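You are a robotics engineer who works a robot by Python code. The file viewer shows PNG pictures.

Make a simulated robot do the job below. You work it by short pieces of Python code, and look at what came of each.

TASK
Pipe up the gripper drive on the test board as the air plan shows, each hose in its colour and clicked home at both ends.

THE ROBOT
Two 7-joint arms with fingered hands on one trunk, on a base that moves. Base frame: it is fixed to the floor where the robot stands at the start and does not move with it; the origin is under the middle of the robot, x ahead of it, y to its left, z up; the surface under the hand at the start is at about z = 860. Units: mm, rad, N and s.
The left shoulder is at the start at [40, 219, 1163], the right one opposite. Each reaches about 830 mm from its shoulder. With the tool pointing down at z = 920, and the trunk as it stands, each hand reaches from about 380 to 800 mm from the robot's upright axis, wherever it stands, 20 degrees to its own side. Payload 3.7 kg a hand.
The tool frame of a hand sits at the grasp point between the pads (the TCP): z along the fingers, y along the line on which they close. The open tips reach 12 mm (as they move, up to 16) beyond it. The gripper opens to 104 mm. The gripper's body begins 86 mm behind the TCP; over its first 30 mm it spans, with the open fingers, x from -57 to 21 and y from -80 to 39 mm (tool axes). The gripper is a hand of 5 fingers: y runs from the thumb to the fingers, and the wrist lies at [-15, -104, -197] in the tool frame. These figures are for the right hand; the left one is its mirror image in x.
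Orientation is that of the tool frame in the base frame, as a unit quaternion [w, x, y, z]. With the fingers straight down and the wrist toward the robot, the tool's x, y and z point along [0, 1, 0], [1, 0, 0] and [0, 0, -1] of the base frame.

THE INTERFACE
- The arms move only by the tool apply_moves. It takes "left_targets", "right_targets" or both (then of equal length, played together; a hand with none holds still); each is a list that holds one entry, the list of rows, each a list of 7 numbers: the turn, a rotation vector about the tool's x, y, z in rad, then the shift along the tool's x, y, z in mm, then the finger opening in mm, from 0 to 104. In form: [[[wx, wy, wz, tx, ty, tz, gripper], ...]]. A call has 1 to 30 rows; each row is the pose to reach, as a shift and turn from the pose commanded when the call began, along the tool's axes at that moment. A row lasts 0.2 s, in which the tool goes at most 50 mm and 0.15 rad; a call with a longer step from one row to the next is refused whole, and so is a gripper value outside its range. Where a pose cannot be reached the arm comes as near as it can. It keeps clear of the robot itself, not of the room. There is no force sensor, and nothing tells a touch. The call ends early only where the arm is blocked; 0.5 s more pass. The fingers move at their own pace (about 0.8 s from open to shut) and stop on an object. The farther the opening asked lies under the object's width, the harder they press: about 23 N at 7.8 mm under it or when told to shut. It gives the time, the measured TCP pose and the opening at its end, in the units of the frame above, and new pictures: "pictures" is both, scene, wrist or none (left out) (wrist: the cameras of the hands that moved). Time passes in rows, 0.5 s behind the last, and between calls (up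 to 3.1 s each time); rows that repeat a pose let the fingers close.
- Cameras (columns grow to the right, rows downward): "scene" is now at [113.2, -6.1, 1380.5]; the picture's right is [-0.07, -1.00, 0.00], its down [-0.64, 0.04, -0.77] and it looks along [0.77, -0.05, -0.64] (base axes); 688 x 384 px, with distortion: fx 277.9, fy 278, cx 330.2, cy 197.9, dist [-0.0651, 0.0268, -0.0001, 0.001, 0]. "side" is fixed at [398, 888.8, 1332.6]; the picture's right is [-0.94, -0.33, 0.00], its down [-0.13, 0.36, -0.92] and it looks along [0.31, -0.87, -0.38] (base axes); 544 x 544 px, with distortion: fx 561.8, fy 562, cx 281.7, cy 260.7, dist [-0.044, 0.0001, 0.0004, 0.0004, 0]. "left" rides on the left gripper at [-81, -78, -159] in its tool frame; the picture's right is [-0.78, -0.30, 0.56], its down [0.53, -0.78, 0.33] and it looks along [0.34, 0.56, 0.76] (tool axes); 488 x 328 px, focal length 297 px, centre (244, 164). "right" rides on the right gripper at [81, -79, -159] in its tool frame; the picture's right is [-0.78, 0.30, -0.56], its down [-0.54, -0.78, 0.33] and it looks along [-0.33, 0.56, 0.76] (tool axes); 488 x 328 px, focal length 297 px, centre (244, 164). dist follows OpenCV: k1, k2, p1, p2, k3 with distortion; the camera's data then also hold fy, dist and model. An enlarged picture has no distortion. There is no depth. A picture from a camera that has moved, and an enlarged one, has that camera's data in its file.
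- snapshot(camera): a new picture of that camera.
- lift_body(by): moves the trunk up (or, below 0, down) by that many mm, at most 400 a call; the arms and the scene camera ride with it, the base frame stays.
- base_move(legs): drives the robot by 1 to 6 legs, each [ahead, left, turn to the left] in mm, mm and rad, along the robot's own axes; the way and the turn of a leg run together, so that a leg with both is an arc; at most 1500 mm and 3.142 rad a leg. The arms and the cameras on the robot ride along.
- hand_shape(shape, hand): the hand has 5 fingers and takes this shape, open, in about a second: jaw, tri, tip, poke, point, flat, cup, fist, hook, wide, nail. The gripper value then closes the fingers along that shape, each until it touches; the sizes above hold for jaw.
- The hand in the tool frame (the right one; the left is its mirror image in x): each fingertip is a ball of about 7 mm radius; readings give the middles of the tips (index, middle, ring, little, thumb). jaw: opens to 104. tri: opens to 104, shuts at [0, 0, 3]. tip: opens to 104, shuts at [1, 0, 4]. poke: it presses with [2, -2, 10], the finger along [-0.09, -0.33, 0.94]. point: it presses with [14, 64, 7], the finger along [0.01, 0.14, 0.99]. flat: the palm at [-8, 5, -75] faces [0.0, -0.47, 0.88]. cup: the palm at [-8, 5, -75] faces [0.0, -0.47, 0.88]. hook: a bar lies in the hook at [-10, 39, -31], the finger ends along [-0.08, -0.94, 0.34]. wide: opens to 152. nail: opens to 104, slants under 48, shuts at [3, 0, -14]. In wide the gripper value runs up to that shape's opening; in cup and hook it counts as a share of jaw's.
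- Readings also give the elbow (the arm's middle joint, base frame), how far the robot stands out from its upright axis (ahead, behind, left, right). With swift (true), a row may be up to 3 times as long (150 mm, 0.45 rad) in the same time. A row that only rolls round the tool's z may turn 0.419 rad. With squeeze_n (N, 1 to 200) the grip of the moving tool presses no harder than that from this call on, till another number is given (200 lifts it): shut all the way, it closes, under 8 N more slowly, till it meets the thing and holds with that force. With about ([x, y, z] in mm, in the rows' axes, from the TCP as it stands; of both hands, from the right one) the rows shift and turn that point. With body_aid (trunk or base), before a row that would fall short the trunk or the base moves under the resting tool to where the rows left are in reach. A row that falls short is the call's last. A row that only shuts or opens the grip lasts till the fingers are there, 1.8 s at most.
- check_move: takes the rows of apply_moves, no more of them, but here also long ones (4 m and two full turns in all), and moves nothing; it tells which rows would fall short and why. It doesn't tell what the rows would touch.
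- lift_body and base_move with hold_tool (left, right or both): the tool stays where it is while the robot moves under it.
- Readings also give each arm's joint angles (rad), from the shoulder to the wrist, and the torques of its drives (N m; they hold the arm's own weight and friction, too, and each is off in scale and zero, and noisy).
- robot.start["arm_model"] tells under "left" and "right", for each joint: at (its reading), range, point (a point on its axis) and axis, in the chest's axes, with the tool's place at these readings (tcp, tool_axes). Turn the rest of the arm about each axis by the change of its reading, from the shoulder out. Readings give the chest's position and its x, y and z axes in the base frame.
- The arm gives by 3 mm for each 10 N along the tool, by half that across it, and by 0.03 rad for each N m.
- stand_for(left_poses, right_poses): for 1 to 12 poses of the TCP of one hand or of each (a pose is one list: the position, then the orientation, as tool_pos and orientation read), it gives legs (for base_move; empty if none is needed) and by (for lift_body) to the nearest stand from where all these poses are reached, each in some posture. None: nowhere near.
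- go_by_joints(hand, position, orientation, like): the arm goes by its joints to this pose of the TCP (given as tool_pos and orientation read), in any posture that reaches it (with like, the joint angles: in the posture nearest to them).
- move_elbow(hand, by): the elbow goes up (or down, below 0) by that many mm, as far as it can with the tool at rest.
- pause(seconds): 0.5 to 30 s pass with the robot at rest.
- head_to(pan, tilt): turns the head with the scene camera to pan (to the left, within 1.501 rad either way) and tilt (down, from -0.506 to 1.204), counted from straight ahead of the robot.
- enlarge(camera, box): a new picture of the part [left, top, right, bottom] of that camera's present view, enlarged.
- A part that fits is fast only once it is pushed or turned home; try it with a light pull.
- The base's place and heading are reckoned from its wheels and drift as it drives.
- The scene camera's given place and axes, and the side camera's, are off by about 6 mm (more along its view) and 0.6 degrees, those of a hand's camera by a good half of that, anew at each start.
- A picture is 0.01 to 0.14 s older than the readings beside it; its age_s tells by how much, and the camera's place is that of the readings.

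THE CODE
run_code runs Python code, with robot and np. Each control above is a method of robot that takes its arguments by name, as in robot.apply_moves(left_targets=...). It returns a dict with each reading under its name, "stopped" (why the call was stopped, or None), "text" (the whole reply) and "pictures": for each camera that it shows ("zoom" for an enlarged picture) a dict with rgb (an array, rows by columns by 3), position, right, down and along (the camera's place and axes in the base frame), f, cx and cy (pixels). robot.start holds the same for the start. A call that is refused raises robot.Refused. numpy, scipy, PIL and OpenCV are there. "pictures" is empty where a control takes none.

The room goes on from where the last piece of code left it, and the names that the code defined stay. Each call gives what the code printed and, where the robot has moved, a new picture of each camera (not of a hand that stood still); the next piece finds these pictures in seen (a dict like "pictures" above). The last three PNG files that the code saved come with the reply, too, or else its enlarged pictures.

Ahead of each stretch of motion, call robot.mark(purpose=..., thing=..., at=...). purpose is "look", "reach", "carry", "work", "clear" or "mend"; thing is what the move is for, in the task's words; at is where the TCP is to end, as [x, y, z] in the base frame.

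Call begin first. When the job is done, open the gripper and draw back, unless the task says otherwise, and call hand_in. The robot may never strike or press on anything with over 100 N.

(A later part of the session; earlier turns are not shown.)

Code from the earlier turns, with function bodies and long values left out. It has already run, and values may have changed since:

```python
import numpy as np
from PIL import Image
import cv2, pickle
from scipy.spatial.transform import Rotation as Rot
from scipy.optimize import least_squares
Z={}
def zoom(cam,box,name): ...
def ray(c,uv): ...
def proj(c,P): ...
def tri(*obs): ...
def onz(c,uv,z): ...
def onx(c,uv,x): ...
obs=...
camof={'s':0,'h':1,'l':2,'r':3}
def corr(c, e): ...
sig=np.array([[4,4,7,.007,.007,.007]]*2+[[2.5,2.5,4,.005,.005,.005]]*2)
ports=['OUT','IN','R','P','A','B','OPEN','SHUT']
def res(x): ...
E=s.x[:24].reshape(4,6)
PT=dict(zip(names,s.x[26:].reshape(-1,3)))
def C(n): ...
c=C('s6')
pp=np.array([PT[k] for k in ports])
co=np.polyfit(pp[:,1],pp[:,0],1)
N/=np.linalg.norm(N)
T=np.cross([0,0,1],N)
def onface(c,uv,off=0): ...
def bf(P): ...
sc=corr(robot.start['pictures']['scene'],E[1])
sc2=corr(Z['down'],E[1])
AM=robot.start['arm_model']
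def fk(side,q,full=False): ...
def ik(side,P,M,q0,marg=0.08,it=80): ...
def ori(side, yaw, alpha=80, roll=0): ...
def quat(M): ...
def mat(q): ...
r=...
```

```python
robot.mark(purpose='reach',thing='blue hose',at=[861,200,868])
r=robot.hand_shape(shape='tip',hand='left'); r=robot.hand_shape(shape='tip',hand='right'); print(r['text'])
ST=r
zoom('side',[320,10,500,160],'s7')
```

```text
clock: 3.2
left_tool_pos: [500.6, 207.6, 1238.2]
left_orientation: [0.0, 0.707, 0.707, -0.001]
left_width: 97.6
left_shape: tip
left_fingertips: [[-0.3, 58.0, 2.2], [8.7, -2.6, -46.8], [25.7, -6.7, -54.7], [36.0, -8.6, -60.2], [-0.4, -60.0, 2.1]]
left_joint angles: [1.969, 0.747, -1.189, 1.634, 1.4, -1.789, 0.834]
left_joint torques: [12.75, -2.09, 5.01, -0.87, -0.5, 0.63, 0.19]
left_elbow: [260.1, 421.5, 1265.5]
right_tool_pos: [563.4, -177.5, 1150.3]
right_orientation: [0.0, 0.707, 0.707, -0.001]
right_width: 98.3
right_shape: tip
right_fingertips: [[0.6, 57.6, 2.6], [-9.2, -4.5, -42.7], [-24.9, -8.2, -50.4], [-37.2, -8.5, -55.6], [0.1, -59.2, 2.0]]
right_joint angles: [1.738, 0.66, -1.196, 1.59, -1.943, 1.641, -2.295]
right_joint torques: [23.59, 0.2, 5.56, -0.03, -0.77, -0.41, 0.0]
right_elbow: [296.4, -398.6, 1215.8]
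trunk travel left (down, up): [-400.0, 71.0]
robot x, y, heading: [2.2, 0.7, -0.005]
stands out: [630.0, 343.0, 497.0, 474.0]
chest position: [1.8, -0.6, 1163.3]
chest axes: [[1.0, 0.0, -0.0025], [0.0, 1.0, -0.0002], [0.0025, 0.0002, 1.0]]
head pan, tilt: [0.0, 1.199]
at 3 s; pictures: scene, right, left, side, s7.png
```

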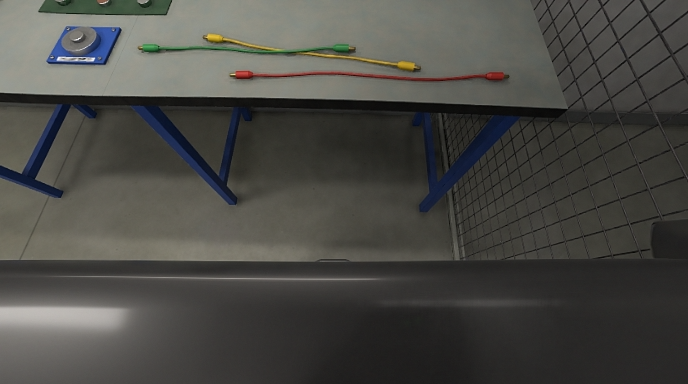

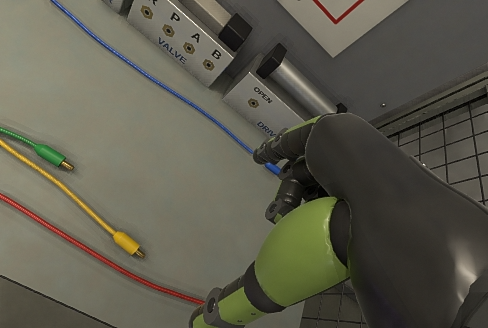

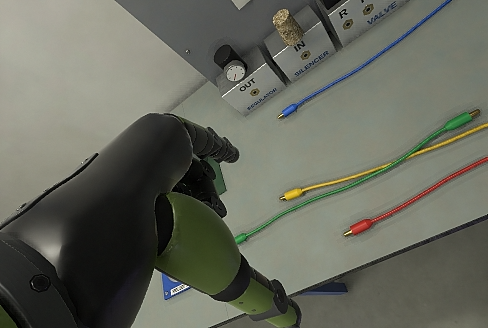

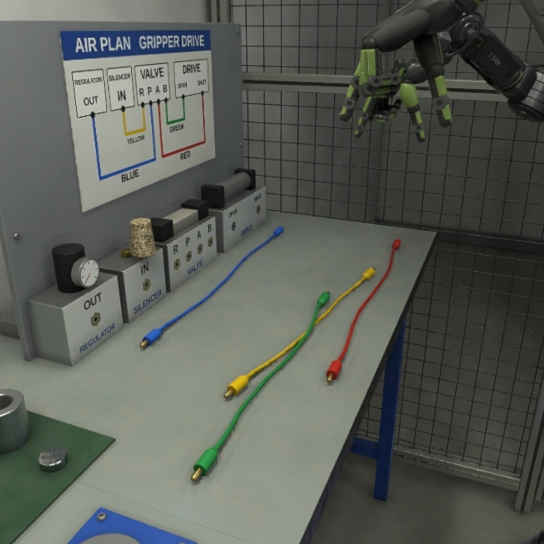

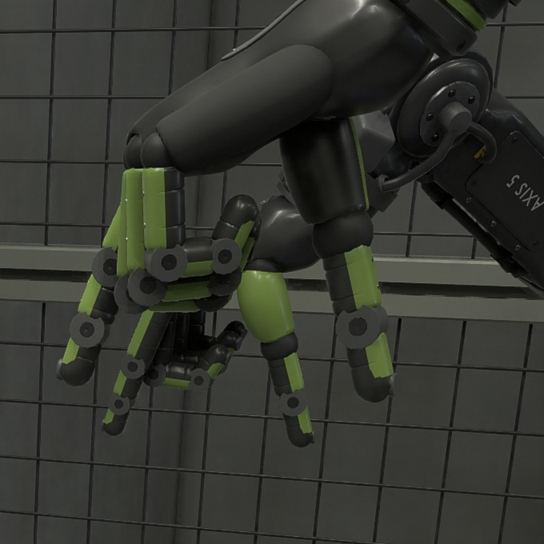

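```python
AL=-48
def gpose(side,tip,yaw,back=35,al=None,roll=0):
    M=ori(side,yaw,AL if al is None else al,roll);d=np.array([np.cos(np.radians(yaw)),np.sin(np.radians(yaw)),0])
    return np.array(tip)-back*d-M@np.array([0,0,4.]),M
poses={}
for k in ['BL','BR','GL','GR','YL','YR','RL','RR']:
    d=PT[k+'t']-PT[k+'b'];side='left' if k[1]=='L' else 'right'
    poses[k]=(side,*gpose(side,PT[k+'t'],np.degrees(np.arctan2(d[1],d[0]))))
for k,side in dict(OUT='left',P='right',B='left',OPEN='right',IN='left',R='right',A='left',SHUT='right').items():
    poses[k]=(side,*gpose(side,PT[k]+N*16,-2.57))
def ikb(side,P,M,base,q0=None):
    ch=np.array([base[0]+5,base[1],1163+base[2]])
    return ik(side,P-ch,M,AM[side]['at'] if q0 is None else q0)
for base in [(200,0,0),(230,0,0),(230,0,-80),(260,0,0)]:
    print(base)
    for k,(side,P,M) in poses.items():
        q,ep,er=ikb(side,P,M,base);pts=fk(side,q,True)[2]
        print('  ',k,side,q.round(2),round(ep,1),round(er,3),'elb',pts[3].round(),'wr',pts[5].round())
```

```text
(200, 0, 0)
   BL left [ 1.41  0.26 -1.77  1.09  0.58 -1.35  0.79] 0.0 0.0 elb [344. 281. -53.] wr [ 545.   84. -137.]
   BR right [ 1.35  0.58 -1.66  1.22 -2.64  1.33 -2.41] 0.0 0.0 elb [ 306. -376.  -60.] wr [ 541. -218. -136.]
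   GL left [ 1.28  1.26 -1.73  2.09  0.3  -1.37  0.85] 0.0 0.0 elb [147. 515. -36.] wr [ 334.  313. -136.]
   GR right [ 1.55 -0.14 -2.01  1.55 -2.13  1.91 -1.61] 0.0 0.0 elb [ 348. -156.  -13.] wr [ 333.  110. -136.]
   YL left [ 1.35  0.85 -1.81  2.1   0.34 -1.62  0.96] 0.0 0.0 elb [255. 444. -52.] wr [ 344.  177. -136.]
   YR right [ 1.66  0.19 -2.16  2.03 -2.05  1.91 -1.3 ] 0.0 0.0 elb [ 351. -264.   20.] wr [ 298.  -21. -136.]
   RL left [ 1.66  0.32 -2.23  2.3   0.84 -1.92  1.79] 0.0 0.0 elb [343. 303.  17.] wr [ 244.   73. -136.]
   RR right [ 1.66  1.04 -2.33  2.43 -2.78  1.76 -1.77] 0.0 0.0 elb [ 210. -486.    3.] wr [ 246. -230. -136.]
   OUT left [ 1.24  0.58 -1.14  0.76  1.98 -0.93 -2.02] 0.0 0.0 elb [301. 377. -79.] wr [593. 359. -96.]
   P right [ 1.79  0.16 -2.49  1.05 -2.76 -0.21 -2.34] 0.0 0.0 elb [ 348. -258.   53.] wr [ 571. -137.  -96.]
   B left [ 1.37 -0.14 -1.5   0.56  1.66 -0.55 -1.34] 0.0 0.0 elb [342. 155. -59.] wr [576. -18. -96.]
   OPEN right [ 1.78  0.57 -2.49  1.07 -2.78 -0.48 -2.61] 2.8 0.025 elb [ 307. -381.   43.] wr [ 559. -341. -102.]
   IN left [ 1.29  0.45 -1.33  0.97  1.8  -0.69 -1.63] 0.0 0.0 elb [320. 340. -77.] wr [587. 219. -96.]
   R right [ 1.76  0.06 -2.49  0.98 -2.78 -0.18 -2.26] 1.2 0.01 elb [ 351. -225.   46.] wr [571. -94. -98.]
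   A left [ 1.37  0.02 -1.51  0.75  1.65 -0.55 -1.29] 0.0 0.0 elb [349. 206. -60.] wr [578.  27. -96.]
   SHUT right [ 1.61  0.65 -2.49  0.58 -2.78 -0.95 -2.65] 8.0 0.042 elb [ 297. -402.   -4.] wr [ 558. -487. -108.]
(230, 0, 0)
   BL left [ 1.41  0.33 -1.78  1.27  0.56 -1.44  0.86] 0.0 0.0 elb [339. 303. -51.] wr [ 515.   84. -137.]
   BR right [ 1.35  0.66 -1.67  1.39 -2.66  1.41 -2.35] 0.0 0.0 elb [ 293. -398.  -58.] wr [ 511. -218. -136.]
   GL left [ 1.26  1.33 -1.75  2.19  0.26 -1.4   0.89] 0.0 0.0 elb [127. 522. -32.] wr [ 304.  313. -136.]
   GR right [ 1.6  -0.18 -2.05  1.64 -2.03  1.91 -1.49] 0.0 0.0 elb [ 346. -146.    1.] wr [ 303.  110. -136.]
   YL left [ 1.34  0.88 -1.84  2.21  0.31 -1.69  1.01] 0.0 0.0 elb [248. 451. -54.] wr [ 314.  177. -136.]
   YR right [ 1.71  0.13 -2.22  2.12 -1.97  1.89 -1.16] 0.0 0.0 elb [ 352. -245.   34.] wr [ 268.  -21. -136.]
   RL left [ 1.71  0.22 -2.31  2.37  0.93 -1.91  1.97] 0.0 0.0 elb [349. 273.  31.] wr [ 214.   73. -136.]
   RR right [ 1.64  1.   -2.38  2.43 -2.78  1.8  -1.7 ] 20.1 0.032 elb [ 220. -479.   -1.] wr [ 238. -226. -149.]
   OUT left [ 1.21  0.71 -1.19  1.01  1.97 -0.85 -1.9 ] 0.0 0.0 elb [275. 413. -81.] wr [563. 359. -96.]
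   P right [ 1.85  0.21 -2.49  1.24 -2.42 -0.1  -2.7 ] 0.0 0.0 elb [ 342. -274.   71.] wr [ 541. -137.  -96.]
   B left [ 1.42 -0.01 -1.66  0.87  1.5  -0.48 -0.97] 0.0 0.0 elb [350. 195. -48.] wr [546. -18. -96.]
   OPEN right [ 1.84  0.66 -2.49  1.26 -2.78 -0.38 -2.67] 3.4 0.026 elb [ 290. -404.   55.] wr [ 529. -340. -103.]
   IN left [ 1.3   0.56 -1.41  1.18  1.74 -0.62 -1.47] 0.0 0.0 elb [307. 371. -71.] wr [557. 219. -96.]
   R right [ 1.83  0.1  -2.49  1.17 -2.48 -0.08 -2.56] 0.0 0.0 elb [ 347. -238.   67.] wr [543. -92. -96.]
   A left [ 1.42  0.12 -1.64  1.    1.5  -0.48 -0.99] 0.0 0.0 elb [350. 238. -48.] wr [548.  27. -96.]
   SHUT right [ 1.71  0.79 -2.49  0.88 -2.78 -0.8  -2.76] 12.6 0.071 elb [ 270. -435.   17.] wr [ 525. -487. -117.]
(230, 0, -80)
   BL left [ 1.55  0.37 -1.74  1.36  0.66 -1.53  0.78] 0.0 0.0 elb [340. 315.  -7.] wr [515.  84. -57.]
   BR right [ 1.49  0.7  -1.63  1.48 -2.56  1.51 -2.45] 0.0 0.0 elb [ 291. -409.  -21.] wr [ 511. -218.  -56.]
   GL left [ 1.44  1.4  -1.65  2.29  0.47 -1.49  0.71] 0.0 0.0 elb [110. 528. -11.] wr [304. 313. -56.]
   GR right [ 1.83 -0.16 -1.98  1.73 -1.85  1.91 -1.53] 0.0 0.0 elb [ 339. -151.   73.] wr [303. 110. -56.]
   YL left [ 1.51  0.92 -1.74  2.3   0.52 -1.77  0.91] 0.0 0.0 elb [245. 459. -14.] wr [314. 177. -56.]
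   YR right [ 1.92  0.18 -2.09  2.21 -1.79  1.91 -1.24] 0.0 0.0 elb [ 336. -260.  100.] wr [268. -21. -56.]
   RL left [ 1.91  0.28 -2.12  2.43  1.16 -1.93  1.84] 9.1 0.022 elb [332. 290.  94.] wr [224.  64. -59.]
   RR right [ 1.52  1.13 -1.8   2.43 -2.55  1.93 -2.09] 45.2 0.094 elb [ 191. -497.  -12.] wr [ 279. -222.  -64.]
   OUT left [ 1.33  0.74 -1.16  1.07  1.89 -0.96 -1.75] 0.0 0.0 elb [278. 420. -49.] wr [563. 359. -16.]
   P right [ 2.01  0.24 -2.49  1.32 -2.78 -0.14 -2.26] 2.9 0.035 elb [ 324. -284.  121.] wr [ 536. -141.  -23.]
   B left [ 1.5   0.01 -1.5   0.94  1.43 -0.65 -0.93] 0.0 0.0 elb [354. 203. -19.] wr [546. -18. -15.]
   OPEN right [ 1.98  0.71 -2.49  1.35 -2.78 -0.37 -2.63] 16.0 0.114 elb [ 272. -416.   86.] wr [ 522. -341.  -48.]
   IN left [ 1.39  0.58 -1.31  1.24  1.67 -0.78 -1.35] 0.0 0.0 elb [310. 376. -42.] wr [557. 219. -16.]
   R right [ 2.    0.12 -2.49  1.25 -2.78 -0.13 -1.94] 10.9 0.236 elb [ 330. -245.  120.] wr [541. -95. -19.]
   A left [ 1.49  0.15 -1.49  1.06  1.44 -0.66 -0.95] 0.0 0.0 elb [353. 246. -22.] wr [548.  27. -16.]
   SHUT right [ 1.78  0.77 -2.49  0.75 -2.78 -0.96 -2.66] 31.4 0.154 elb [ 272. -430.   34.] wr [ 540. -506.  -60.]
(260, 0, 0)
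   BL left [ 1.42  0.39 -1.8   1.43  0.55 -1.52  0.93] 0.0 0.0 elb [334. 320. -48.] wr [ 485.   84. -137.]
   BR right [ 1.34  0.73 -1.68  1.55 -2.68  1.47 -2.3 ] 0.0 0.0 elb [ 280. -416.  -57.] wr [ 481. -218. -136.]
   GL left [ 1.24  1.39 -1.78  2.29  0.21 -1.42  0.92] 0.0 0.0 elb [107. 528. -28.] wr [ 274.  313. -136.]
   GR right [ 1.63 -0.22 -2.08  1.72 -1.95  1.91 -1.38] 0.0 0.0 elb [ 343. -134.   11.] wr [ 273.  110. -136.]
   YL left [ 1.32  0.9  -1.87  2.3   0.28 -1.75  1.05] 0.0 0.0 elb [241. 456. -56.] wr [ 284.  177. -136.]
   YR right [ 1.7   0.1  -2.22  2.2  -1.92  1.92 -1.04] 0.0 0.0 elb [ 353. -234.   30.] wr [ 238.  -21. -136.]
   RL left [ 1.71  0.12 -2.34  2.43  1.01 -1.93  2.13] 1.3 0.003 elb [352. 244.  32.] wr [ 185.   72. -137.]
   RR right [ 1.61  0.94 -2.44  2.43 -2.78  1.85 -1.6 ] 39.0 0.063 elb [ 235. -468.   -7.] wr [ 225. -220. -164.]
   OUT left [ 1.19  0.83 -1.23  1.21  1.95 -0.78 -1.81] 0.0 0.0 elb [252. 439. -78.] wr [533. 359. -96.]
   P right [ 1.84  0.32 -2.37  1.41 -2.31  0.04 -2.92] 0.0 0.0 elb [ 335. -306.   68.] wr [ 511. -137.  -96.]
   B left [ 1.46  0.06 -1.73  1.08  1.28 -0.46 -0.66] 0.0 0.0 elb [352. 218. -38.] wr [516. -18. -95.]
   OPEN right [ 1.89  0.75 -2.49  1.43 -2.78 -0.29 -2.72] 4.4 0.03 elb [ 271. -426.   61.] wr [ 498. -339. -104.]
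   IN left [ 1.32  0.65 -1.48  1.36  1.66 -0.56 -1.31] 0.0 0.0 elb [294. 395. -63.] wr [527. 219. -96.]
   R right [ 1.81  0.21 -2.34  1.35 -2.25  0.08 -2.92] 0.0 0.0 elb [ 344. -272.   63.] wr [513. -92. -96.]
   A left [ 1.45  0.19 -1.7   1.19  1.29 -0.46 -0.7 ] 0.0 0.0 elb [349. 260. -40.] wr [518.  27. -96.]
   SHUT right [ 1.76  0.9  -2.49  1.08 -2.78 -0.69 -2.84] 17.8 0.094 elb [ 244. -459.   26.] wr [ 494. -486. -126.]
at 3 s; pictures: none, as the robot has not moved
```

```python
sd=corr(robot.start['pictures']['side'],E[0])
def ony(c,uv,y):
    o,d=ray(c,uv);return o+d*(y-o[1])/d[1]
print('rail',ony(sd,(300,78),-600),ony(sd,(300,92),-600),ony(sd,(480,90),-580))
qL=np.array([1.41,0.3,-1.77,1.2,0.57,-1.4,0.83]);qR=np.array([1.35,0.6,-1.67,1.3,0.5,-1.38,0.76])
base=(220,0,0)
def track(side,seq,base,q,n=12):
    out=[]
    for (P0,M0),(P1,M1) in zip(seq[:-1],seq[1:]):
        rv=Rot.from_matrix(M1@M0.T).as_rotvec()
        for s_ in np.linspace(0,1,n+1)[1:]:
            q,ep,er=ikb(side,P0+(P1-P0)*s_,Rot.from_rotvec(rv*s_).as_matrix()@M0,base,q)
            out.append((q,ep,er,fk(side,q,True)[2][3]))
    return out
for a,b,q0 in [('BL','OUT',qL),('BR','P',qR),('GL','B',qL),('GR','OPEN',qR),('YL','IN',qL),('YR','R',qR),('RL','A',qL),('RR','SHUT',qR)]:
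    side=poses[a][0];q,ep,er=ikb(side,*poses[a][1:],base,q0)
    o=track(side,[poses[a][1:],poses[b][1:]],base,q)
    print(a,b,q.round(2),round(ep,1),o[-1][0].round(2),'minq6',round(min(abs(x[0][5]) for x in o),2),'err',round(max(x[1] for x in o),1),'elb y',[int(x[3][1]) for x in o[::4]])
hov={}
for k in ['BL','BR']:
    side,P,M=poses[k];hov[side]=(P+np.array([-218-25,0,95]),M)
q1,ep,er=ikb('right',*hov['right'],(0,0,0),qR);print(q1,ep)
q0=np.array(ST['right_joint angles'])
for s_ in np.linspace(0,1,9):
    p,m,pts,_=fk('right',q0+(q1-q0)*s_,True);print((p+[5,0,1163]).round(),pts[3].round())
```

```text
rail [ 870.437 -600.    1213.329] [ 869.884 -600.    1177.197] [ 411.053 -580.    1202.122]
BL OUT [ 1.41  0.31 -1.78  1.21  0.56 -1.41  0.83] 0.0 [ 1.75  0.56 -2.46  0.94  0.26  0.65  0.57] minq6 0.04 err 0.0 elb y [318, 390, 383]
BR P [ 1.35  0.63 -1.67  1.34  0.49 -1.38  0.77] 0.0 [ 1.58  0.37 -1.94  1.18  1.79 -0.3  -1.05] minq6 0.29 err 0.0 elb y [-392, -390, -366]
GL B [ 1.44  1.29 -1.95  2.16  0.29 -1.37  0.93] 0.0 [ 1.51 -0.07 -1.89  0.78  1.88 -0.37 -1.13] minq6 0.24 err 0.0 elb y [507, 431, 316]
GR OPEN [ 1.58 -0.16 -2.03  1.61  1.07 -1.91  1.61] 0.0 [ 1.8   0.66 -2.41  1.19  0.12  0.41  0.69] minq6 0.13 err 0.0 elb y [-176, -299, -395]
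YL IN [ 1.42  0.85 -1.92  2.17  0.35 -1.65  1.05] 0.0 [ 1.79  0.36 -2.46  1.12  0.34  0.35  0.64] minq6 0.09 err 0.0 elb y [444, 439, 402]
YR R [ 1.67  0.17 -2.18  2.09  1.13 -1.92  1.92] 0.0 [ 1.81  0.08 -2.49  1.11  0.46  0.11  0.79] minq6 0.11 err 0.0 elb y [-251, -261, -278]
RL A [ 1.68  0.26 -2.28  2.35  0.9  -1.93  1.9 ] 0.0 [ 1.76 -0.09 -2.49  0.92  0.28  0.19  1.01] minq6 0.08 err 0.0 elb y [277, 267, 249]
RR SHUT [ 1.09  1.15 -1.73  2.43  0.2  -1.87  1.11] 13.4 [ 1.34  0.89 -1.49  0.87  2.4  -0.88 -2.2 ] minq6 0.29 err 5.7 elb y [-511, -525, -510]
[ 1.507  0.737 -1.613  1.555  0.592 -1.557  0.684] 0.003494513356985363
[ 562. -178. 1154.] [ 294. -399.   52.]
[ 555.  -70. 1159.] [ 294. -401.   43.]
[ 550.    0. 1212.] [ 294. -404.   35.]
[ 576.    9. 1279.] [ 293. -406.   26.]
[ 637.  -42. 1312.] [ 292. -408.   18.]
[ 700. -130. 1278.] [ 291. -410.    9.]
[ 726. -224. 1183.] [ 289. -413.    1.]
[ 690. -299. 1064.] [ 287. -415.   -7.]
[ 599. -345.  965.] [ 285. -418.  -16.]
at 3 s; pictures: none, as the robot has not moved
```

```python
def pose(side,st=None):
    st=ST if st is None else st
    return np.array(st[side+'_tool_pos'],float),mat(st[side+'_orientation'])
def show(r,keys=('tool_pos','orientation','width','joint angles','elbow')):
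    print('stopped:',r['stopped'],'clock',r.get('clock'),'base',r.get('robot x, y, heading'),'chest',r.get('chest position'),'out',r.get('stands out'))
    for s_ in ['left','right']:
        print(' ',s_,*[r.get(s_+'_'+k) for k in keys],'tips',r[s_+'_fingertips'][0],r[s_+'_fingertips'][4])
GR={'left':104.,'right':104.}
def mkrows(side,path,grips,st=None):
    P0,M0=pose(side,st)
    return [list(map(float,np.r_[Rot.from_matrix(M0.T@M).as_rotvec(),M0.T@(P-P0),g])) for (P,M),g in zip(path,grips)]
def seg(A,B,s,sr=None):
    rv=Rot.from_matrix(B[1]@A[1].T).as_rotvec()
    return A[0]+(B[0]-A[0])*s,Rot.from_rotvec(rv*(s if sr is None else sr)).as_matrix()@A[1]
def ease(n):
    t=np.arange(1,n+1)/n;return 0.4*t+0.6*(3*t*t-2*t**3)
def nrows(A,B,v=35,w=0.11):
    return int(max(1,np.ceil(1.3*max(np.linalg.norm(B[0]-A[0])/v,np.linalg.norm(Rot.from_matrix(B[1]@A[1].T).as_rotvec())/w))))
def play(paths,grips=None,check=False,**kw):
    global ST
    a={}
    for s_,p in paths.items():
        g=(grips or {}).get(s_,GR[s_]);g=[g]*len(p) if np.isscalar(g) else list(g)
        a[s_+'_targets']=[mkrows(s_,p,g)]
        if not check: GR[s_]=g[-1]
    if check:
        r=robot.check_move(**a);print(r['text']);return r
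    ST=robot.apply_moves(**a,**kw);show(ST)
    if ST['stopped'] or 'short' in ST['text']:print(ST['text'][-600:])
    return ST
def goto(tg,grips=None,v=35,w=0.11,check=False,n=None,**kw):
    n=n or max(nrows(pose(s_),B,v,w) for s_,B in tg.items())
    return play({s_:[seg(pose(s_),B,s) for s in ease(n)] for s_,B in tg.items()},grips,check,**kw)
robot.mark(purpose='reach',thing='blue hose, right end',at=[float(x) for x in hov['right'][0]])
try:
    ST=robot.go_by_joints(hand='right',position=[float(x) for x in hov['right'][0]],orientation=[float(x) for x in quat(hov['right'][1])],like=[float(x) for x in q1]);show(ST)
except robot.Refused as e: print('refused',e)
goto({'left':hov['left']},check=True)
```

```text
stopped: None clock 8.8 base [2.2, 0.7, -0.005] chest [3.3, 0.4, 1161.7] out [666.0, 344.0, 496.0, 486.0]
  left [500.1, 207.2, 1238.2] [-0.001, 0.707, 0.707, 0.0] 97.6 [1.963, 0.744, -1.178, 1.634, 1.396, -1.798, 0.834] [264.3, 422.2, 1263.2] tips [-0.3, 58.0, 2.2] [-0.4, -60.0, 2.1]
  right [599.6, -344.9, 965.4] [0.244, 0.683, 0.636, -0.263] 98.2 [1.461, 0.738, -1.531, 1.56, 0.555, -1.587, 0.646] [288.1, -417.3, 1136.4] tips [0.6, 57.6, 2.6] [0.6, -58.8, 2.0]
every row is in reach
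left fingertips at the last pose, as now bent (base frame): [[676.0, 194.0, 965.0], [613.0, 172.0, 1008.0], [609.0, 179.0, 1024.0], [608.0, 183.0, 1036.0], [558.0, 202.0, 965.0]]
at 9 s; pictures: scene, right, side
```

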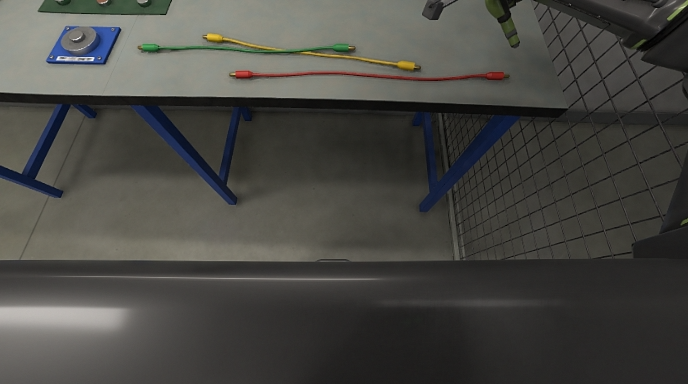

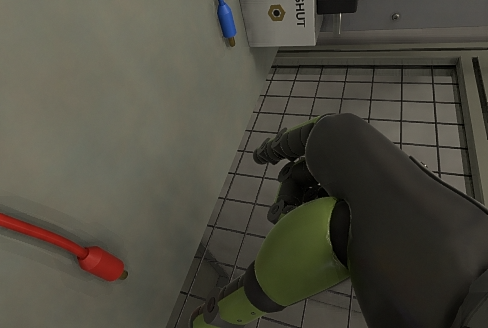

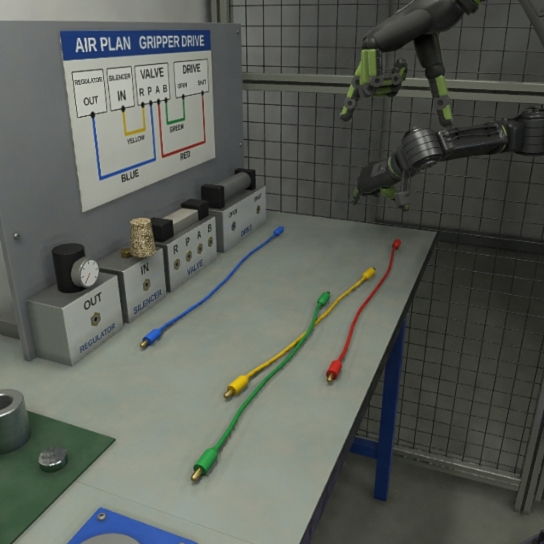

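```python
robot.mark(purpose='reach',thing='blue hose, left end',at=[float(x) for x in hov['left'][0]])
goto({'left':hov['left'],'right':pose('right')},{'left':40,'right':40})
zoom('right',[190,0,310,80],'r3');zoom('right',[50,220,170,300],'r4')
```

```text
stopped: None clock 12.1 base [2.2, 0.7, -0.005] chest [3.7, -1.6, 1162.5] out [666.0, 343.0, 394.0, 487.0]
  left [617.8, 196.7, 965.3] [-0.243, 0.683, 0.637, 0.262] 37.0 [1.609, 0.4, -1.752, 1.454, 0.698, -1.578, 0.801] [339.6, 324.8, 1172.2] tips [-0.3, 26.5, 4.0] [-0.2, -28.1, 3.1]
  right [598.5, -345.4, 965.7] [0.244, 0.683, 0.637, -0.261] 39.8 [1.461, 0.74, -1.531, 1.562, 0.555, -1.588, 0.646] [282.7, -419.2, 1136.8] tips [0.9, 27.0, 5.3] [-0.2, -27.8, 3.5]
at 12 s; pictures: scene, right, left, side, r3.png, r4.png
```

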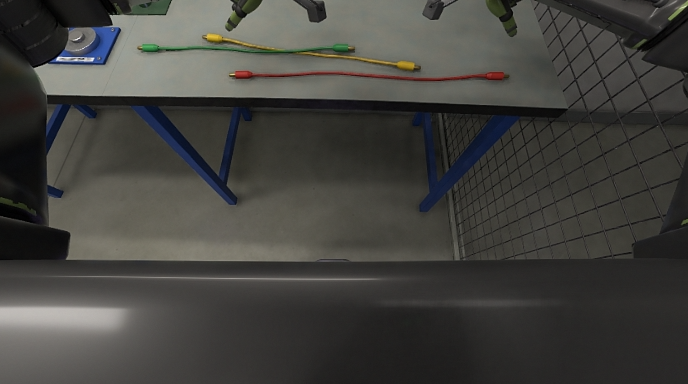

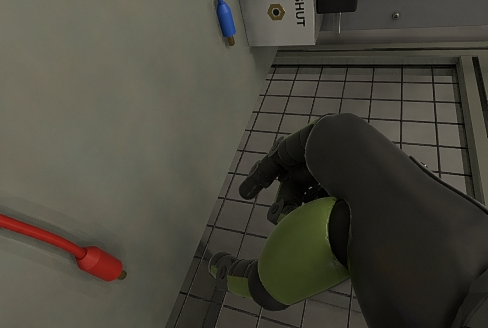

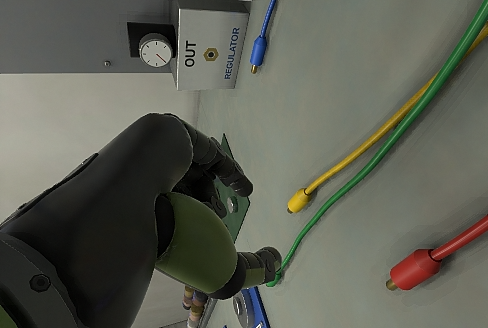

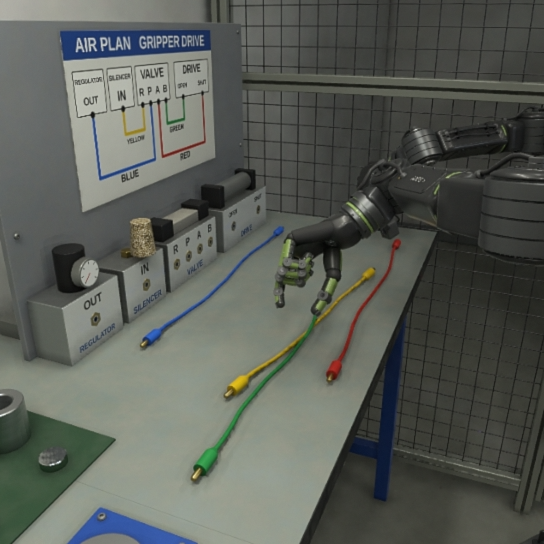

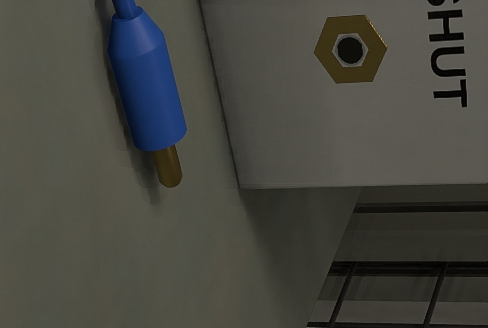

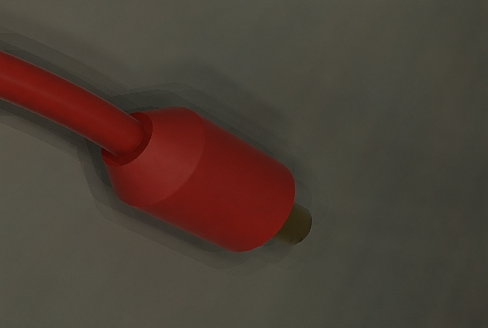

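```python
zoom('left',[180,10,300,90],'l4');zoom('left',[365,225,485,305],'l5');zoom('left',[250,160,370,240],'l6')
def hole(z,uv,rad):
    g=z['rgb'].astype(float).mean(2);u,v=int(round(uv[0])),int(round(uv[1]));rad=int(rad)
    x0,y0=max(u-rad,0),max(v-rad,0);w=cv2.GaussianBlur(g[y0:v+rad+1,x0:u+rad+1],(0,0),0.8)
    lo=np.percentile(w,1);med=np.median(w);m=(w<lo+0.4*(med-lo)).astype(np.uint8)
    n,lab,st,ce=cv2.connectedComponentsWithStats(m)
    c=[i for i in range(1,n) if st[i,4]>8]
    i=min(c,key=lambda i:np.linalg.norm(ce[i]+[x0,y0]-uv))
    return ce[i]+[x0,y0],st[i,2:5]
for k in ports:
    for n,uv in obs[k].items():
        c,s_=hole(Z[n],np.array(uv),13);print(k,n,uv,c.round(1),s_)
        if np.linalg.norm(c-uv)<2: obs[k][n]=tuple(c)
print(hole(Z['r3'],np.array([350,49]),25),proj(corr(Z['r3'],E[3]),PT['SHUT']))
print(proj(corr(Z['l4'],E[2]),PT['OUT']),hole(Z['l4'],proj(corr(Z['l4'],E[2]),PT['OUT']),25))
for k,n,e in [('BRb','r3',3),('BRt','r3',3),('RRb','r4',3),('BLb','l4',2),('BLt','l4',2),('RLb','l5',2),('YLb','l6',2)]: print(k,proj(corr(Z[n],E[e]),PT[k]))
```

```text
OUT s1 (163, 358) [163.3 357. ] [ 15  23 246]
OUT h1 (142, 183) [141.9 182.4] [ 15  12 148]
OUT l1 (105, 233) [104.6 233.3] [ 8  7 43]
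IN s1 (394, 202) [393.7 202. ] [ 11  20 161]
IN h1 (394, 179) [394.1 177.6] [ 15  12 146]
IN l1 (233, 140) [232.7 139.6] [ 9  8 48]
R s1 (530, 111) [530.1 110.4] [  9  18 121]
R s2 (78, 381) [ 77.7 381.2] [  9  18 121]
R h1 (578, 175) [578.2 174.5] [ 15  12 141]
R r1 (71, 35) [70.9 34.3] [ 11  13 100]
R l1 (340, 62) [339.6  61.7] [ 9  9 55]
P s2 (132, 345) [131.5 345.1] [  8  17 107]
P h1 (659, 174) [658.9 173.1] [ 15  12 142]
P r1 (130, 85) [129.9  84.5] [11 12 91]
P l1 (389, 25) [390.6  24.4] [10 10 63]
A s2 (182, 312) [181.8 311.5] [ 8 16 94]
A h2 (82, 171) [ 81.3 170.7] [ 15  12 144]
A r1 (186, 132) [186.2 132.3] [11 11 81]
B s2 (229, 280) [228.9 279.8] [ 7 16 87]
B h2 (162, 169) [162.1 169.5] [ 15  12 143]
B r1 (240, 178) [239.5 177.7] [10 10 73]
OPEN s2 (334, 209) [334.4 208.8] [ 6 15 67]
OPEN h2 (364, 166) [363.5 165.7] [ 14  12 139]
OPEN r1 (362, 282) [361.9 282.4] [10  8 59]
SHUT s2 (446, 134) [445.7 133.5] [ 5 13 50]
SHUT h2 (615, 161) [613.6 162. ] [ 17  14 127]
(array([349.627,  49.904]), array([ 24,  25, 477], dtype=int32)) [338.612  46.276]
[127.724 181.913] (array([125.826, 182.907]), array([ 22,  21, 345], dtype=int32))
BRb [114.96    7.591]
BRt [161.816 180.906]
RRb [116.091 131.751]
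BLb [336.327 105.923]
BLt [299.953 256.027]
RLb [307.462 148.928]
YLb [237.12  138.532]
at 12 s; pictures: l4.png, l5.png, l6.png
```

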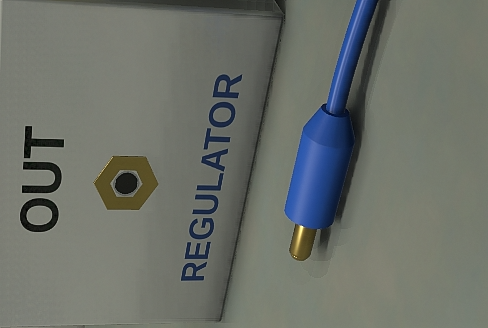

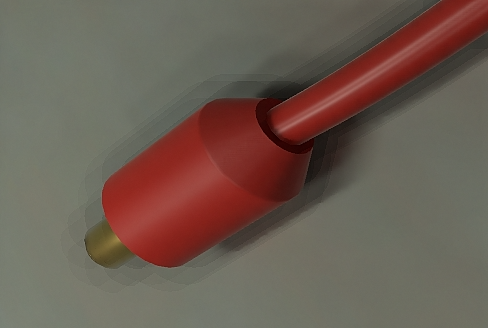

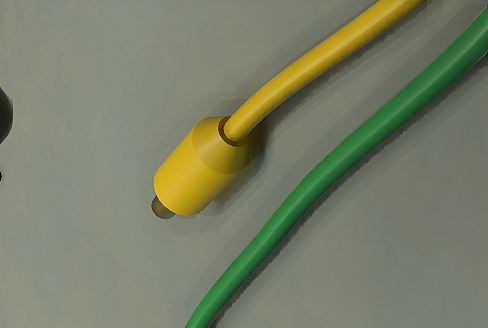

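```python
obs['SHUT']['r3']=(349.6,49.9);obs['SHUT'].pop('h2',None);obs['SHUT']['h2']=(615,161)
obs['BRb']['r3']=(126,14);obs['BRt']={'r3':(171,181),'h2':(644,290)};obs['RRb']['r4']=(122,137)
obs['OUT']['l4']=(125.8,182.9);obs['BLb']['l4']=(336,109);obs['BLt']['l4']=(300,256);obs['RLb']['l5']=(288,126);obs['YLb']['l6']=(233,130)
names=list(obs)
grp={'l1':0,'l2':0,'l3':0,'r1':1,'r2':1,'l4':2,'l5':2,'l6':2,'r3':3,'r4':3}
sg2=np.array([.5,.5,.5,.002,.002,.002])
def res(x):
    E=x[:24].reshape(4,6);zp,zh=x[24:26];G=x[26:50].reshape(4,6);P=x[50:].reshape(-1,3);out=[(E/sig).ravel(),(G/sg2).ravel()]
    cs={n:corr(Z[n],E[camof[n[0]]]+(G[grp[n]] if n in grp else 0)) for n in {n for k in names for n in obs[k]}}
    for i,k in enumerate(names):
        for n,uv in obs[k].items():
            out.append((proj(cs[n],P[i])-uv)/(0.7 if k in ports else (2.0 if n not in('l5','r4') else 4)))
        out.append([(P[i,2]-(zh if k in ports else zp))/(0.2 if k in ports else 0.8)])
    return np.concatenate(out)
s=least_squares(res,np.r_[E.ravel(),868,906,np.zeros(24),np.array([PT[k] for k in names]).ravel()],x_scale='jac')
E=s.x[:24].reshape(4,6);PT.update(zip(names,s.x[50:].reshape(-1,3)))
cov=np.linalg.inv(s.jac.T@s.jac);print(E,s.x[24:26],np.sqrt(np.diag(cov))[24:26],np.sqrt(np.mean(s.fun**2)));print(s.x[26:50].reshape(4,6))
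for k in names: print(k,PT[k])
PT['RRt']=onz(C('h5'),(517,220),s.x[24])
```

```text
[[-3.216  0.928 -2.917  0.002  0.002  0.001]
 [-2.012  1.286 12.374  0.005 -0.009  0.004]
 [-1.56   1.364 -7.385  0.004 -0.003 -0.002]
 [-0.721 -0.744 -0.758  0.004 -0.    -0.006]] [868.301 910.184] [1.476 1.502] 0.4231747139553282
[[-0.08  -0.226  0.134  0.001 -0.001 -0.001]
 [ 0.097  0.054 -0.082  0.     0.001  0.   ]
 [ 0.018  0.28  -0.249 -0.001  0.     0.   ]
 [-0.126 -0.083  0.07   0.001 -0.001 -0.001]]
OUT [937.858 250.515 910.158]
IN [931.59  110.394 910.17 ]
R [926.902   7.935 910.16 ]
P [924.832 -37.022 910.172]
A [922.788 -81.935 910.184]
B [ 920.713 -126.926  910.182]
OPEN [ 915.503 -239.259  910.212]
SHUT [ 909.57  -380.044  910.232]
BLt [866.332 237.682 868.079]
BLb [862.617 184.647 869.139]
BRb [ 845.553 -330.332  868.036]
GLt [654.436 467.6   868.171]
GLb [651.259 413.723 868.439]
YLt [684.71  313.67  868.227]
YLb [674.46  261.525 868.641]
RLt [560.561 229.841 868.038]
RLb [559.319 176.979 868.567]
GRt [635.923 -52.034 868.329]
GRb [638.69    0.026 868.404]
YRt [ 575.983 -195.596  868.144]
YRb [ 586.062 -144.533  867.907]
RRb [ 553.871 -337.405  868.154]
BRt [ 843.469 -381.871  868.237]
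at 12 s; pictures: none, as the robot has not moved
```

```python
robot.mark(purpose='reach',thing='blue hose',at=[836,197,965])
ST=robot.base_move(legs=[[218,0,0]]);show(ST)
ST=robot.head_to(pan=0.0,tilt=0.8);show(ST)
```

```text
stopped: None clock 14.6 base [217.8, 1.9, 0.0] chest [222.8, -0.4, 1162.7] out [666.0, 343.0, 394.0, 487.0]
  left [837.9, 194.6, 965.3] [-0.244, 0.684, 0.637, 0.261] 37.0 [1.609, 0.398, -1.751, 1.45, 0.702, -1.58, 0.799] [559.2, 322.7, 1170.7] tips [-0.3, 26.5, 4.0] [-0.2, -28.1, 3.1]
  right [817.0, -347.2, 964.4] [0.243, 0.684, 0.636, -0.263] 39.8 [1.461, 0.74, -1.531, 1.562, 0.555, -1.588, 0.646] [503.1, -417.8, 1139.2] tips [0.9, 27.0, 5.3] [-0.2, -27.8, 3.5]
stopped: None clock 15.9 base [217.7, 1.9, 0.0] chest [222.5, -0.4, 1162.7] out [666.0, 343.0, 394.0, 487.0]
  left [837.8, 194.7, 965.5] [-0.244, 0.684, 0.637, 0.261] 37.0 [1.609, 0.398, -1.751, 1.45, 0.7, -1.578, 0.799] [559.2, 322.7, 1170.7] tips [-0.3, 26.5, 4.0] [-0.2, -28.1, 3.1]
  right [816.9, -347.3, 964.6] [0.243, 0.684, 0.636, -0.263] 39.8 [1.461, 0.738, -1.531, 1.56, 0.555, -1.587, 0.646] [504.0, -418.3, 1138.1] tips [0.9, 27.0, 5.3] [-0.2, -27.8, 3.5]
at 16 s; pictures: scene, right, left, side
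```

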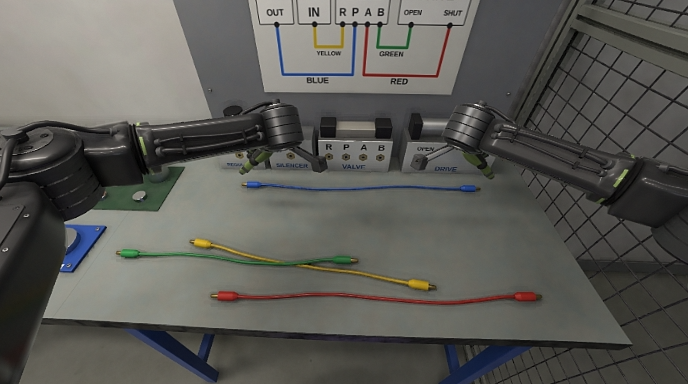

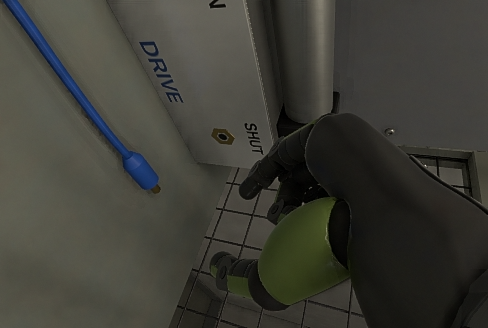

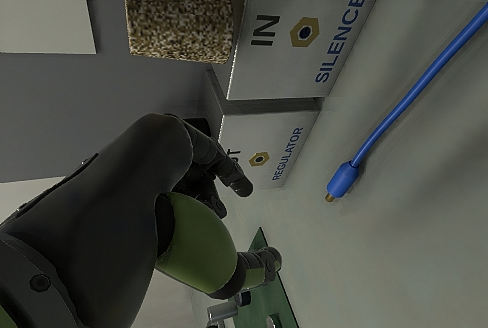

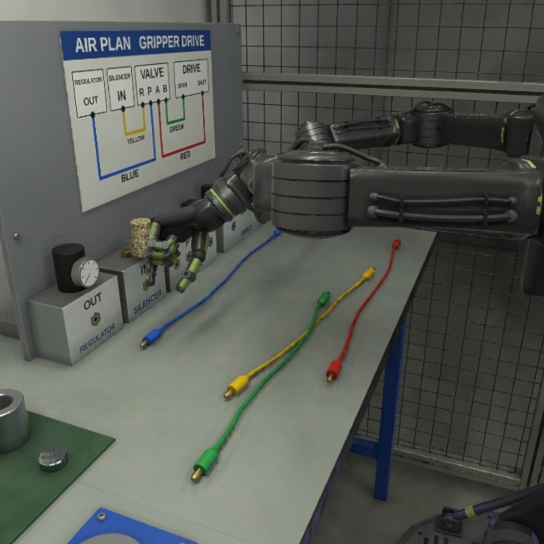

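```python
zoom('right',[110,115,245,205],'r7');zoom('left',[240,130,375,220],'l7');zoom('left',[265,0,355,60],'l8');zoom('scene',[280,125,395,190],'h8')
from PIL import ImageDraw
def sheet(ns,name='sheet.png',cols=2,marks=None):
    ims=[]
    for n in ns:
        im=Image.fromarray(Z[n]['rgb']).copy();d=ImageDraw.Draw(im);d.text((3,3),n,fill=(255,255,0))
        for uv in (marks or {}).get(n,[]): d.ellipse([uv[0]-2,uv[1]-2,uv[0]+2,uv[1]+2],outline=(255,0,255))
        ims.append(im)
    W=max(i.width for i in ims);H=max(i.height for i in ims)
    S=Image.new('RGB',(W*min(cols,len(ims)),H*((len(ims)+cols-1)//cols)))
    for i,im in enumerate(ims):S.paste(im,((i%cols)*W,(i//cols)*H))
    S.save(name)
for n,ks in [('r7',['SHUT','BRt','BRb']),('l7',['OUT','BLt','BLb']),('l8',['IN']),('h8',['IN','R','P','A','B'])]:
    for k in ks:
        p=proj(C(n),PT[k]);print(n,k,p, hole(Z[n],p,22)[0] if k in ports else '')
for n in ['h8','r7','l7']: Image.fromarray(Z[n]['rgb']).save(n+'.png')
```

```text
r7 SHUT [411.156  76.925] [407.18   80.067]
r7 BRt [173.904 272.132] 
r7 BRb [ 66.942 142.364] 
l7 OUT [ 62.725 104.237] [ 69.435 107.6  ]
l7 BLt [312.839 250.654] 
l7 BLb [407.515 124.128] 
l8 IN [200.527 169.669] [209.6 171.4]
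h8 IN [ 69.967 183.012] [ 69.459 182.629]
h8 R [294.553 187.328] [293.743 186.787]
h8 P [393.849 189.226] [393.065 188.97 ]
h8 A [493.507 191.096] [492.695 190.745]
h8 B [593.807 193.041] [592.698 192.748]
at 16 s; pictures: h8.png, r7.png, l7.png
```

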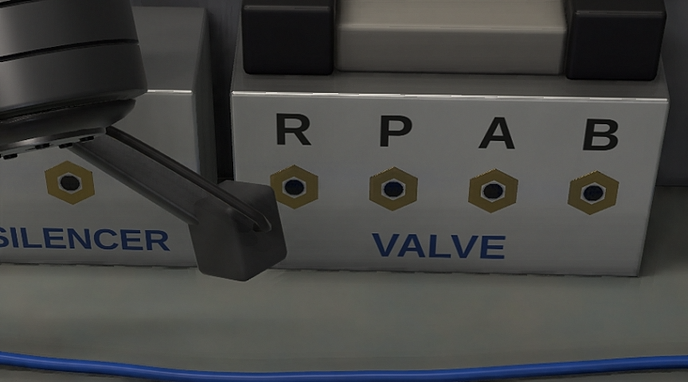

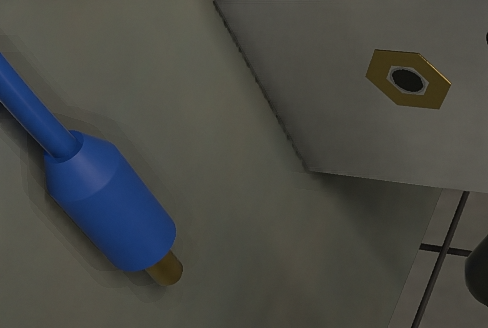

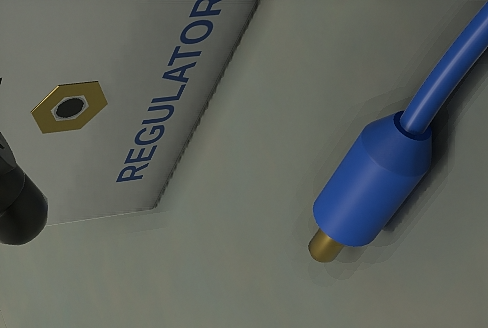

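```python
EP={n:0 for n in Z};grp.update({'r7':4,'l7':5,'l8':5});
for n in ['r7','l7','l8','h8']:EP[n]=1
grp['h8']=6
obs['SHUT']['r7']=(407.2,80.1);obs['OUT']['l7']=(69.4,107.6);obs['IN']['l8']=(209.6,171.4)
for k in ['IN','R','P','A','B']: obs[k]['h8']=tuple(hole(Z['h8'],proj(C('h8'),PT[k]),22)[0])
obs['BRt']['r7']=(169,272);obs['BRb']['r7']=(63,146);obs['BLt']['l7']=(320,251);obs['BLb']['l7']=(412,124)
CUR=1;D=np.zeros((2,3));W0=dict(PT)
def epo(c,d):  # reported frame of an epoch -> world
    R=Rot.from_rotvec([0,0,d[2]]).as_matrix();o=np.array([200,0,0.]);c=dict(c)
    c['position']=R@(c['position']-o)+o+[d[0],d[1],0]
    for a in ['right','down','along']:c[a]=R@c[a]
    return c
def w2c(P,d):
    R=Rot.from_rotvec([0,0,d[2]]).as_matrix();o=np.array([200,0,0.]);return R.T@(P-o-[d[0],d[1],0])+o
def BA():
    global E,D,W0,PT,N,T,GG,ZP
    names=list(obs);ng=max(grp.values())+1;ne=max(EP.values())
    used={n for k in names for n in obs[k]}
    def un(x):
        i=26;G=x[i:i+6*ng].reshape(-1,6);i+=6*ng;Dd=np.vstack([np.zeros(3),x[i:i+3*ne].reshape(-1,3)]);i+=3*ne
        return x[:24].reshape(4,6),x[24],x[25],G,Dd,x[i:].reshape(-1,3)
    def res(x):
        E,zp,zh,G,Dd,P=un(x);out=[(E/sig).ravel(),(G/sg2).ravel(),(Dd/[6,6,.01]).ravel()]
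        cs={}
        for n in used:
            c=corr(Z[n],E[camof[n[0]]]+(G[grp[n]] if n in grp else 0));cs[n]=c if n[0]=='s' else epo(c,Dd[EP[n]])
        for i,k in enumerate(names):
            for n,uv in obs[k].items():
                out.append((proj(cs[n],P[i])-uv)/(0.7 if k in ports else (2.0 if n not in('l5','r4') else 4)))
            out.append([(P[i,2]-(zh if k in ports else zp))/(0.2 if k in ports else 0.8)])
        co=np.polyfit(P[:8,1],P[:8,0],1);out.append((P[:8,0]-np.polyval(co,P[:8,1]))/0.15)
        return np.concatenate(out)
    D0=np.zeros((ne+1,3));D0[:len(D)]=D[:ne+1]
    s=least_squares(res,np.r_[E.ravel(),868,910,np.zeros(6*ng),D0[1:].ravel(),np.array([W0[k] for k in names]).ravel()],x_scale='jac')
    E,ZP,zh,GG,D,P=un(s.x);W0.update(zip(names,P))
    PT={k:w2c(W0[k],D[CUR]) for k in W0}
    pp=np.array([PT[k] for k in ports]);co=np.polyfit(pp[:,1],pp[:,0],1);N=np.array([1,-co[0],0]);N/=np.linalg.norm(N);T=np.cross([0,0,1],N)
    print('E',E,'\nD',D,'z',ZP,zh,'rms',np.sqrt(np.mean(s.fun**2)),'yaw',np.degrees(np.arctan2(N[1],N[0])))
    for k in ports:print(k,PT[k])
BA()
for k in ['BLt','BLb','BRt','BRb']:print(k,PT[k])
print(GG)
```

```text
E [[-3.305  2.051 -3.084  0.002  0.002  0.001]
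 [-2.161  1.504 11.857  0.004 -0.009  0.004]
 [-1.175  1.624 -7.423  0.004 -0.004 -0.   ]
 [-0.564 -1.19  -0.907  0.002 -0.001 -0.007]] 
D [[ 0.     0.     0.   ]
 [ 0.672  1.006 -0.001]] z 867.5179861140412 909.4260409549913 rms 0.4226333434513141 yaw -2.510465302820299
OUT [936.556 250.766 909.362]
IN [930.499 110.414 909.449]
R [925.964   7.999 909.417]
P [923.97  -37.    909.403]
A [922.002 -81.945 909.424]
B [ 920.017 -126.928  909.411]
OPEN [ 915.074 -239.482  909.432]
SHUT [ 908.943 -380.227  909.51 ]
BLt [865.387 237.747 867.223]
BLb [861.972 184.877 868.436]
BRt [ 843.513 -382.251  867.158]
BRb [ 845.057 -330.657  867.333]
[[-0.05  -0.231  0.133  0.001 -0.    -0.001]
 [ 0.087  0.076 -0.097 -0.     0.001  0.   ]
 [ 0.158  0.241 -0.21  -0.001  0.001  0.   ]
 [-0.254 -0.037  0.073  0.    -0.002 -0.001]
 [ 0.145 -0.086  0.01   0.     0.001 -0.   ]
 [-0.155  0.055 -0.039  0.001 -0.002  0.001]
 [ 0.039  0.074 -0.062 -0.001  0.001 -0.   ]]
at 16 s; pictures: none, as the robot has not moved
```

```python
def yawof(k): d=PT[k+'t']-PT[k+'b'];return np.degrees(np.arctan2(d[1],d[0]))
def grasp_pose(k,z=868.0):
    side='left' if k[1]=='L' else 'right';t=PT[k+'t'].copy();t[2]=z
    return gpose(side,t,yawof(k),back=34.5)
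def descend(A,B,n):
    out=[]
    for s_ in ease(n):
        h=min(1,s_/0.7);h=h*h*(3-2*h);P,M=seg(A,B,h);P=P.copy();P[2]=A[0][2]+(B[0][2]-A[0][2])*s_;out.append((P,M))
    return out
G={'left':grasp_pose('BL'),'right':grasp_pose('BR')}
print(G['left'][0],G['right'][0],yawof('BL'),yawof('BR'))
robot.mark(purpose='reach',thing='blue hose',at=[float(x) for x in G['left'][0]])
play({s_:descend(pose(s_),G[s_],7) for s_ in G},{'left':40,'right':40})
zoom('right',[180,150,315,290],'r9');zoom('left',[175,150,310,290],'l9');zoom('side',[120,300,190,370],'s9')
```

```text
[862.991 200.648 870.973] [ 844.625 -345.091  870.973] 86.30486535878188 -91.71347230186744
stopped: None clock 18.4 base [217.8, 1.9, 0.0] chest [223.2, -1.2, 1164.4] out [691.0, 343.0, 374.0, 463.0]
  left [863.2, 203.2, 872.2] [-0.245, 0.68, 0.64, 0.26] 37.0 [1.449, 0.319, -1.819, 1.227, 0.6, -1.407, 0.853] [561.6, 298.6, 1120.9] tips [-0.3, 26.5, 4.0] [-0.2, -28.1, 3.1]
  right [844.2, -345.1, 872.8] [0.248, 0.67, 0.651, -0.255] 39.7 [1.314, 0.649, -1.587, 1.36, 0.447, -1.372, 0.709] [513.6, -396.7, 1095.0] tips [0.9, 27.0, 5.3] [-0.2, -27.8, 3.5]
at 18 s; pictures: scene, right, left, side, r9.png, l9.png, s9.png
```

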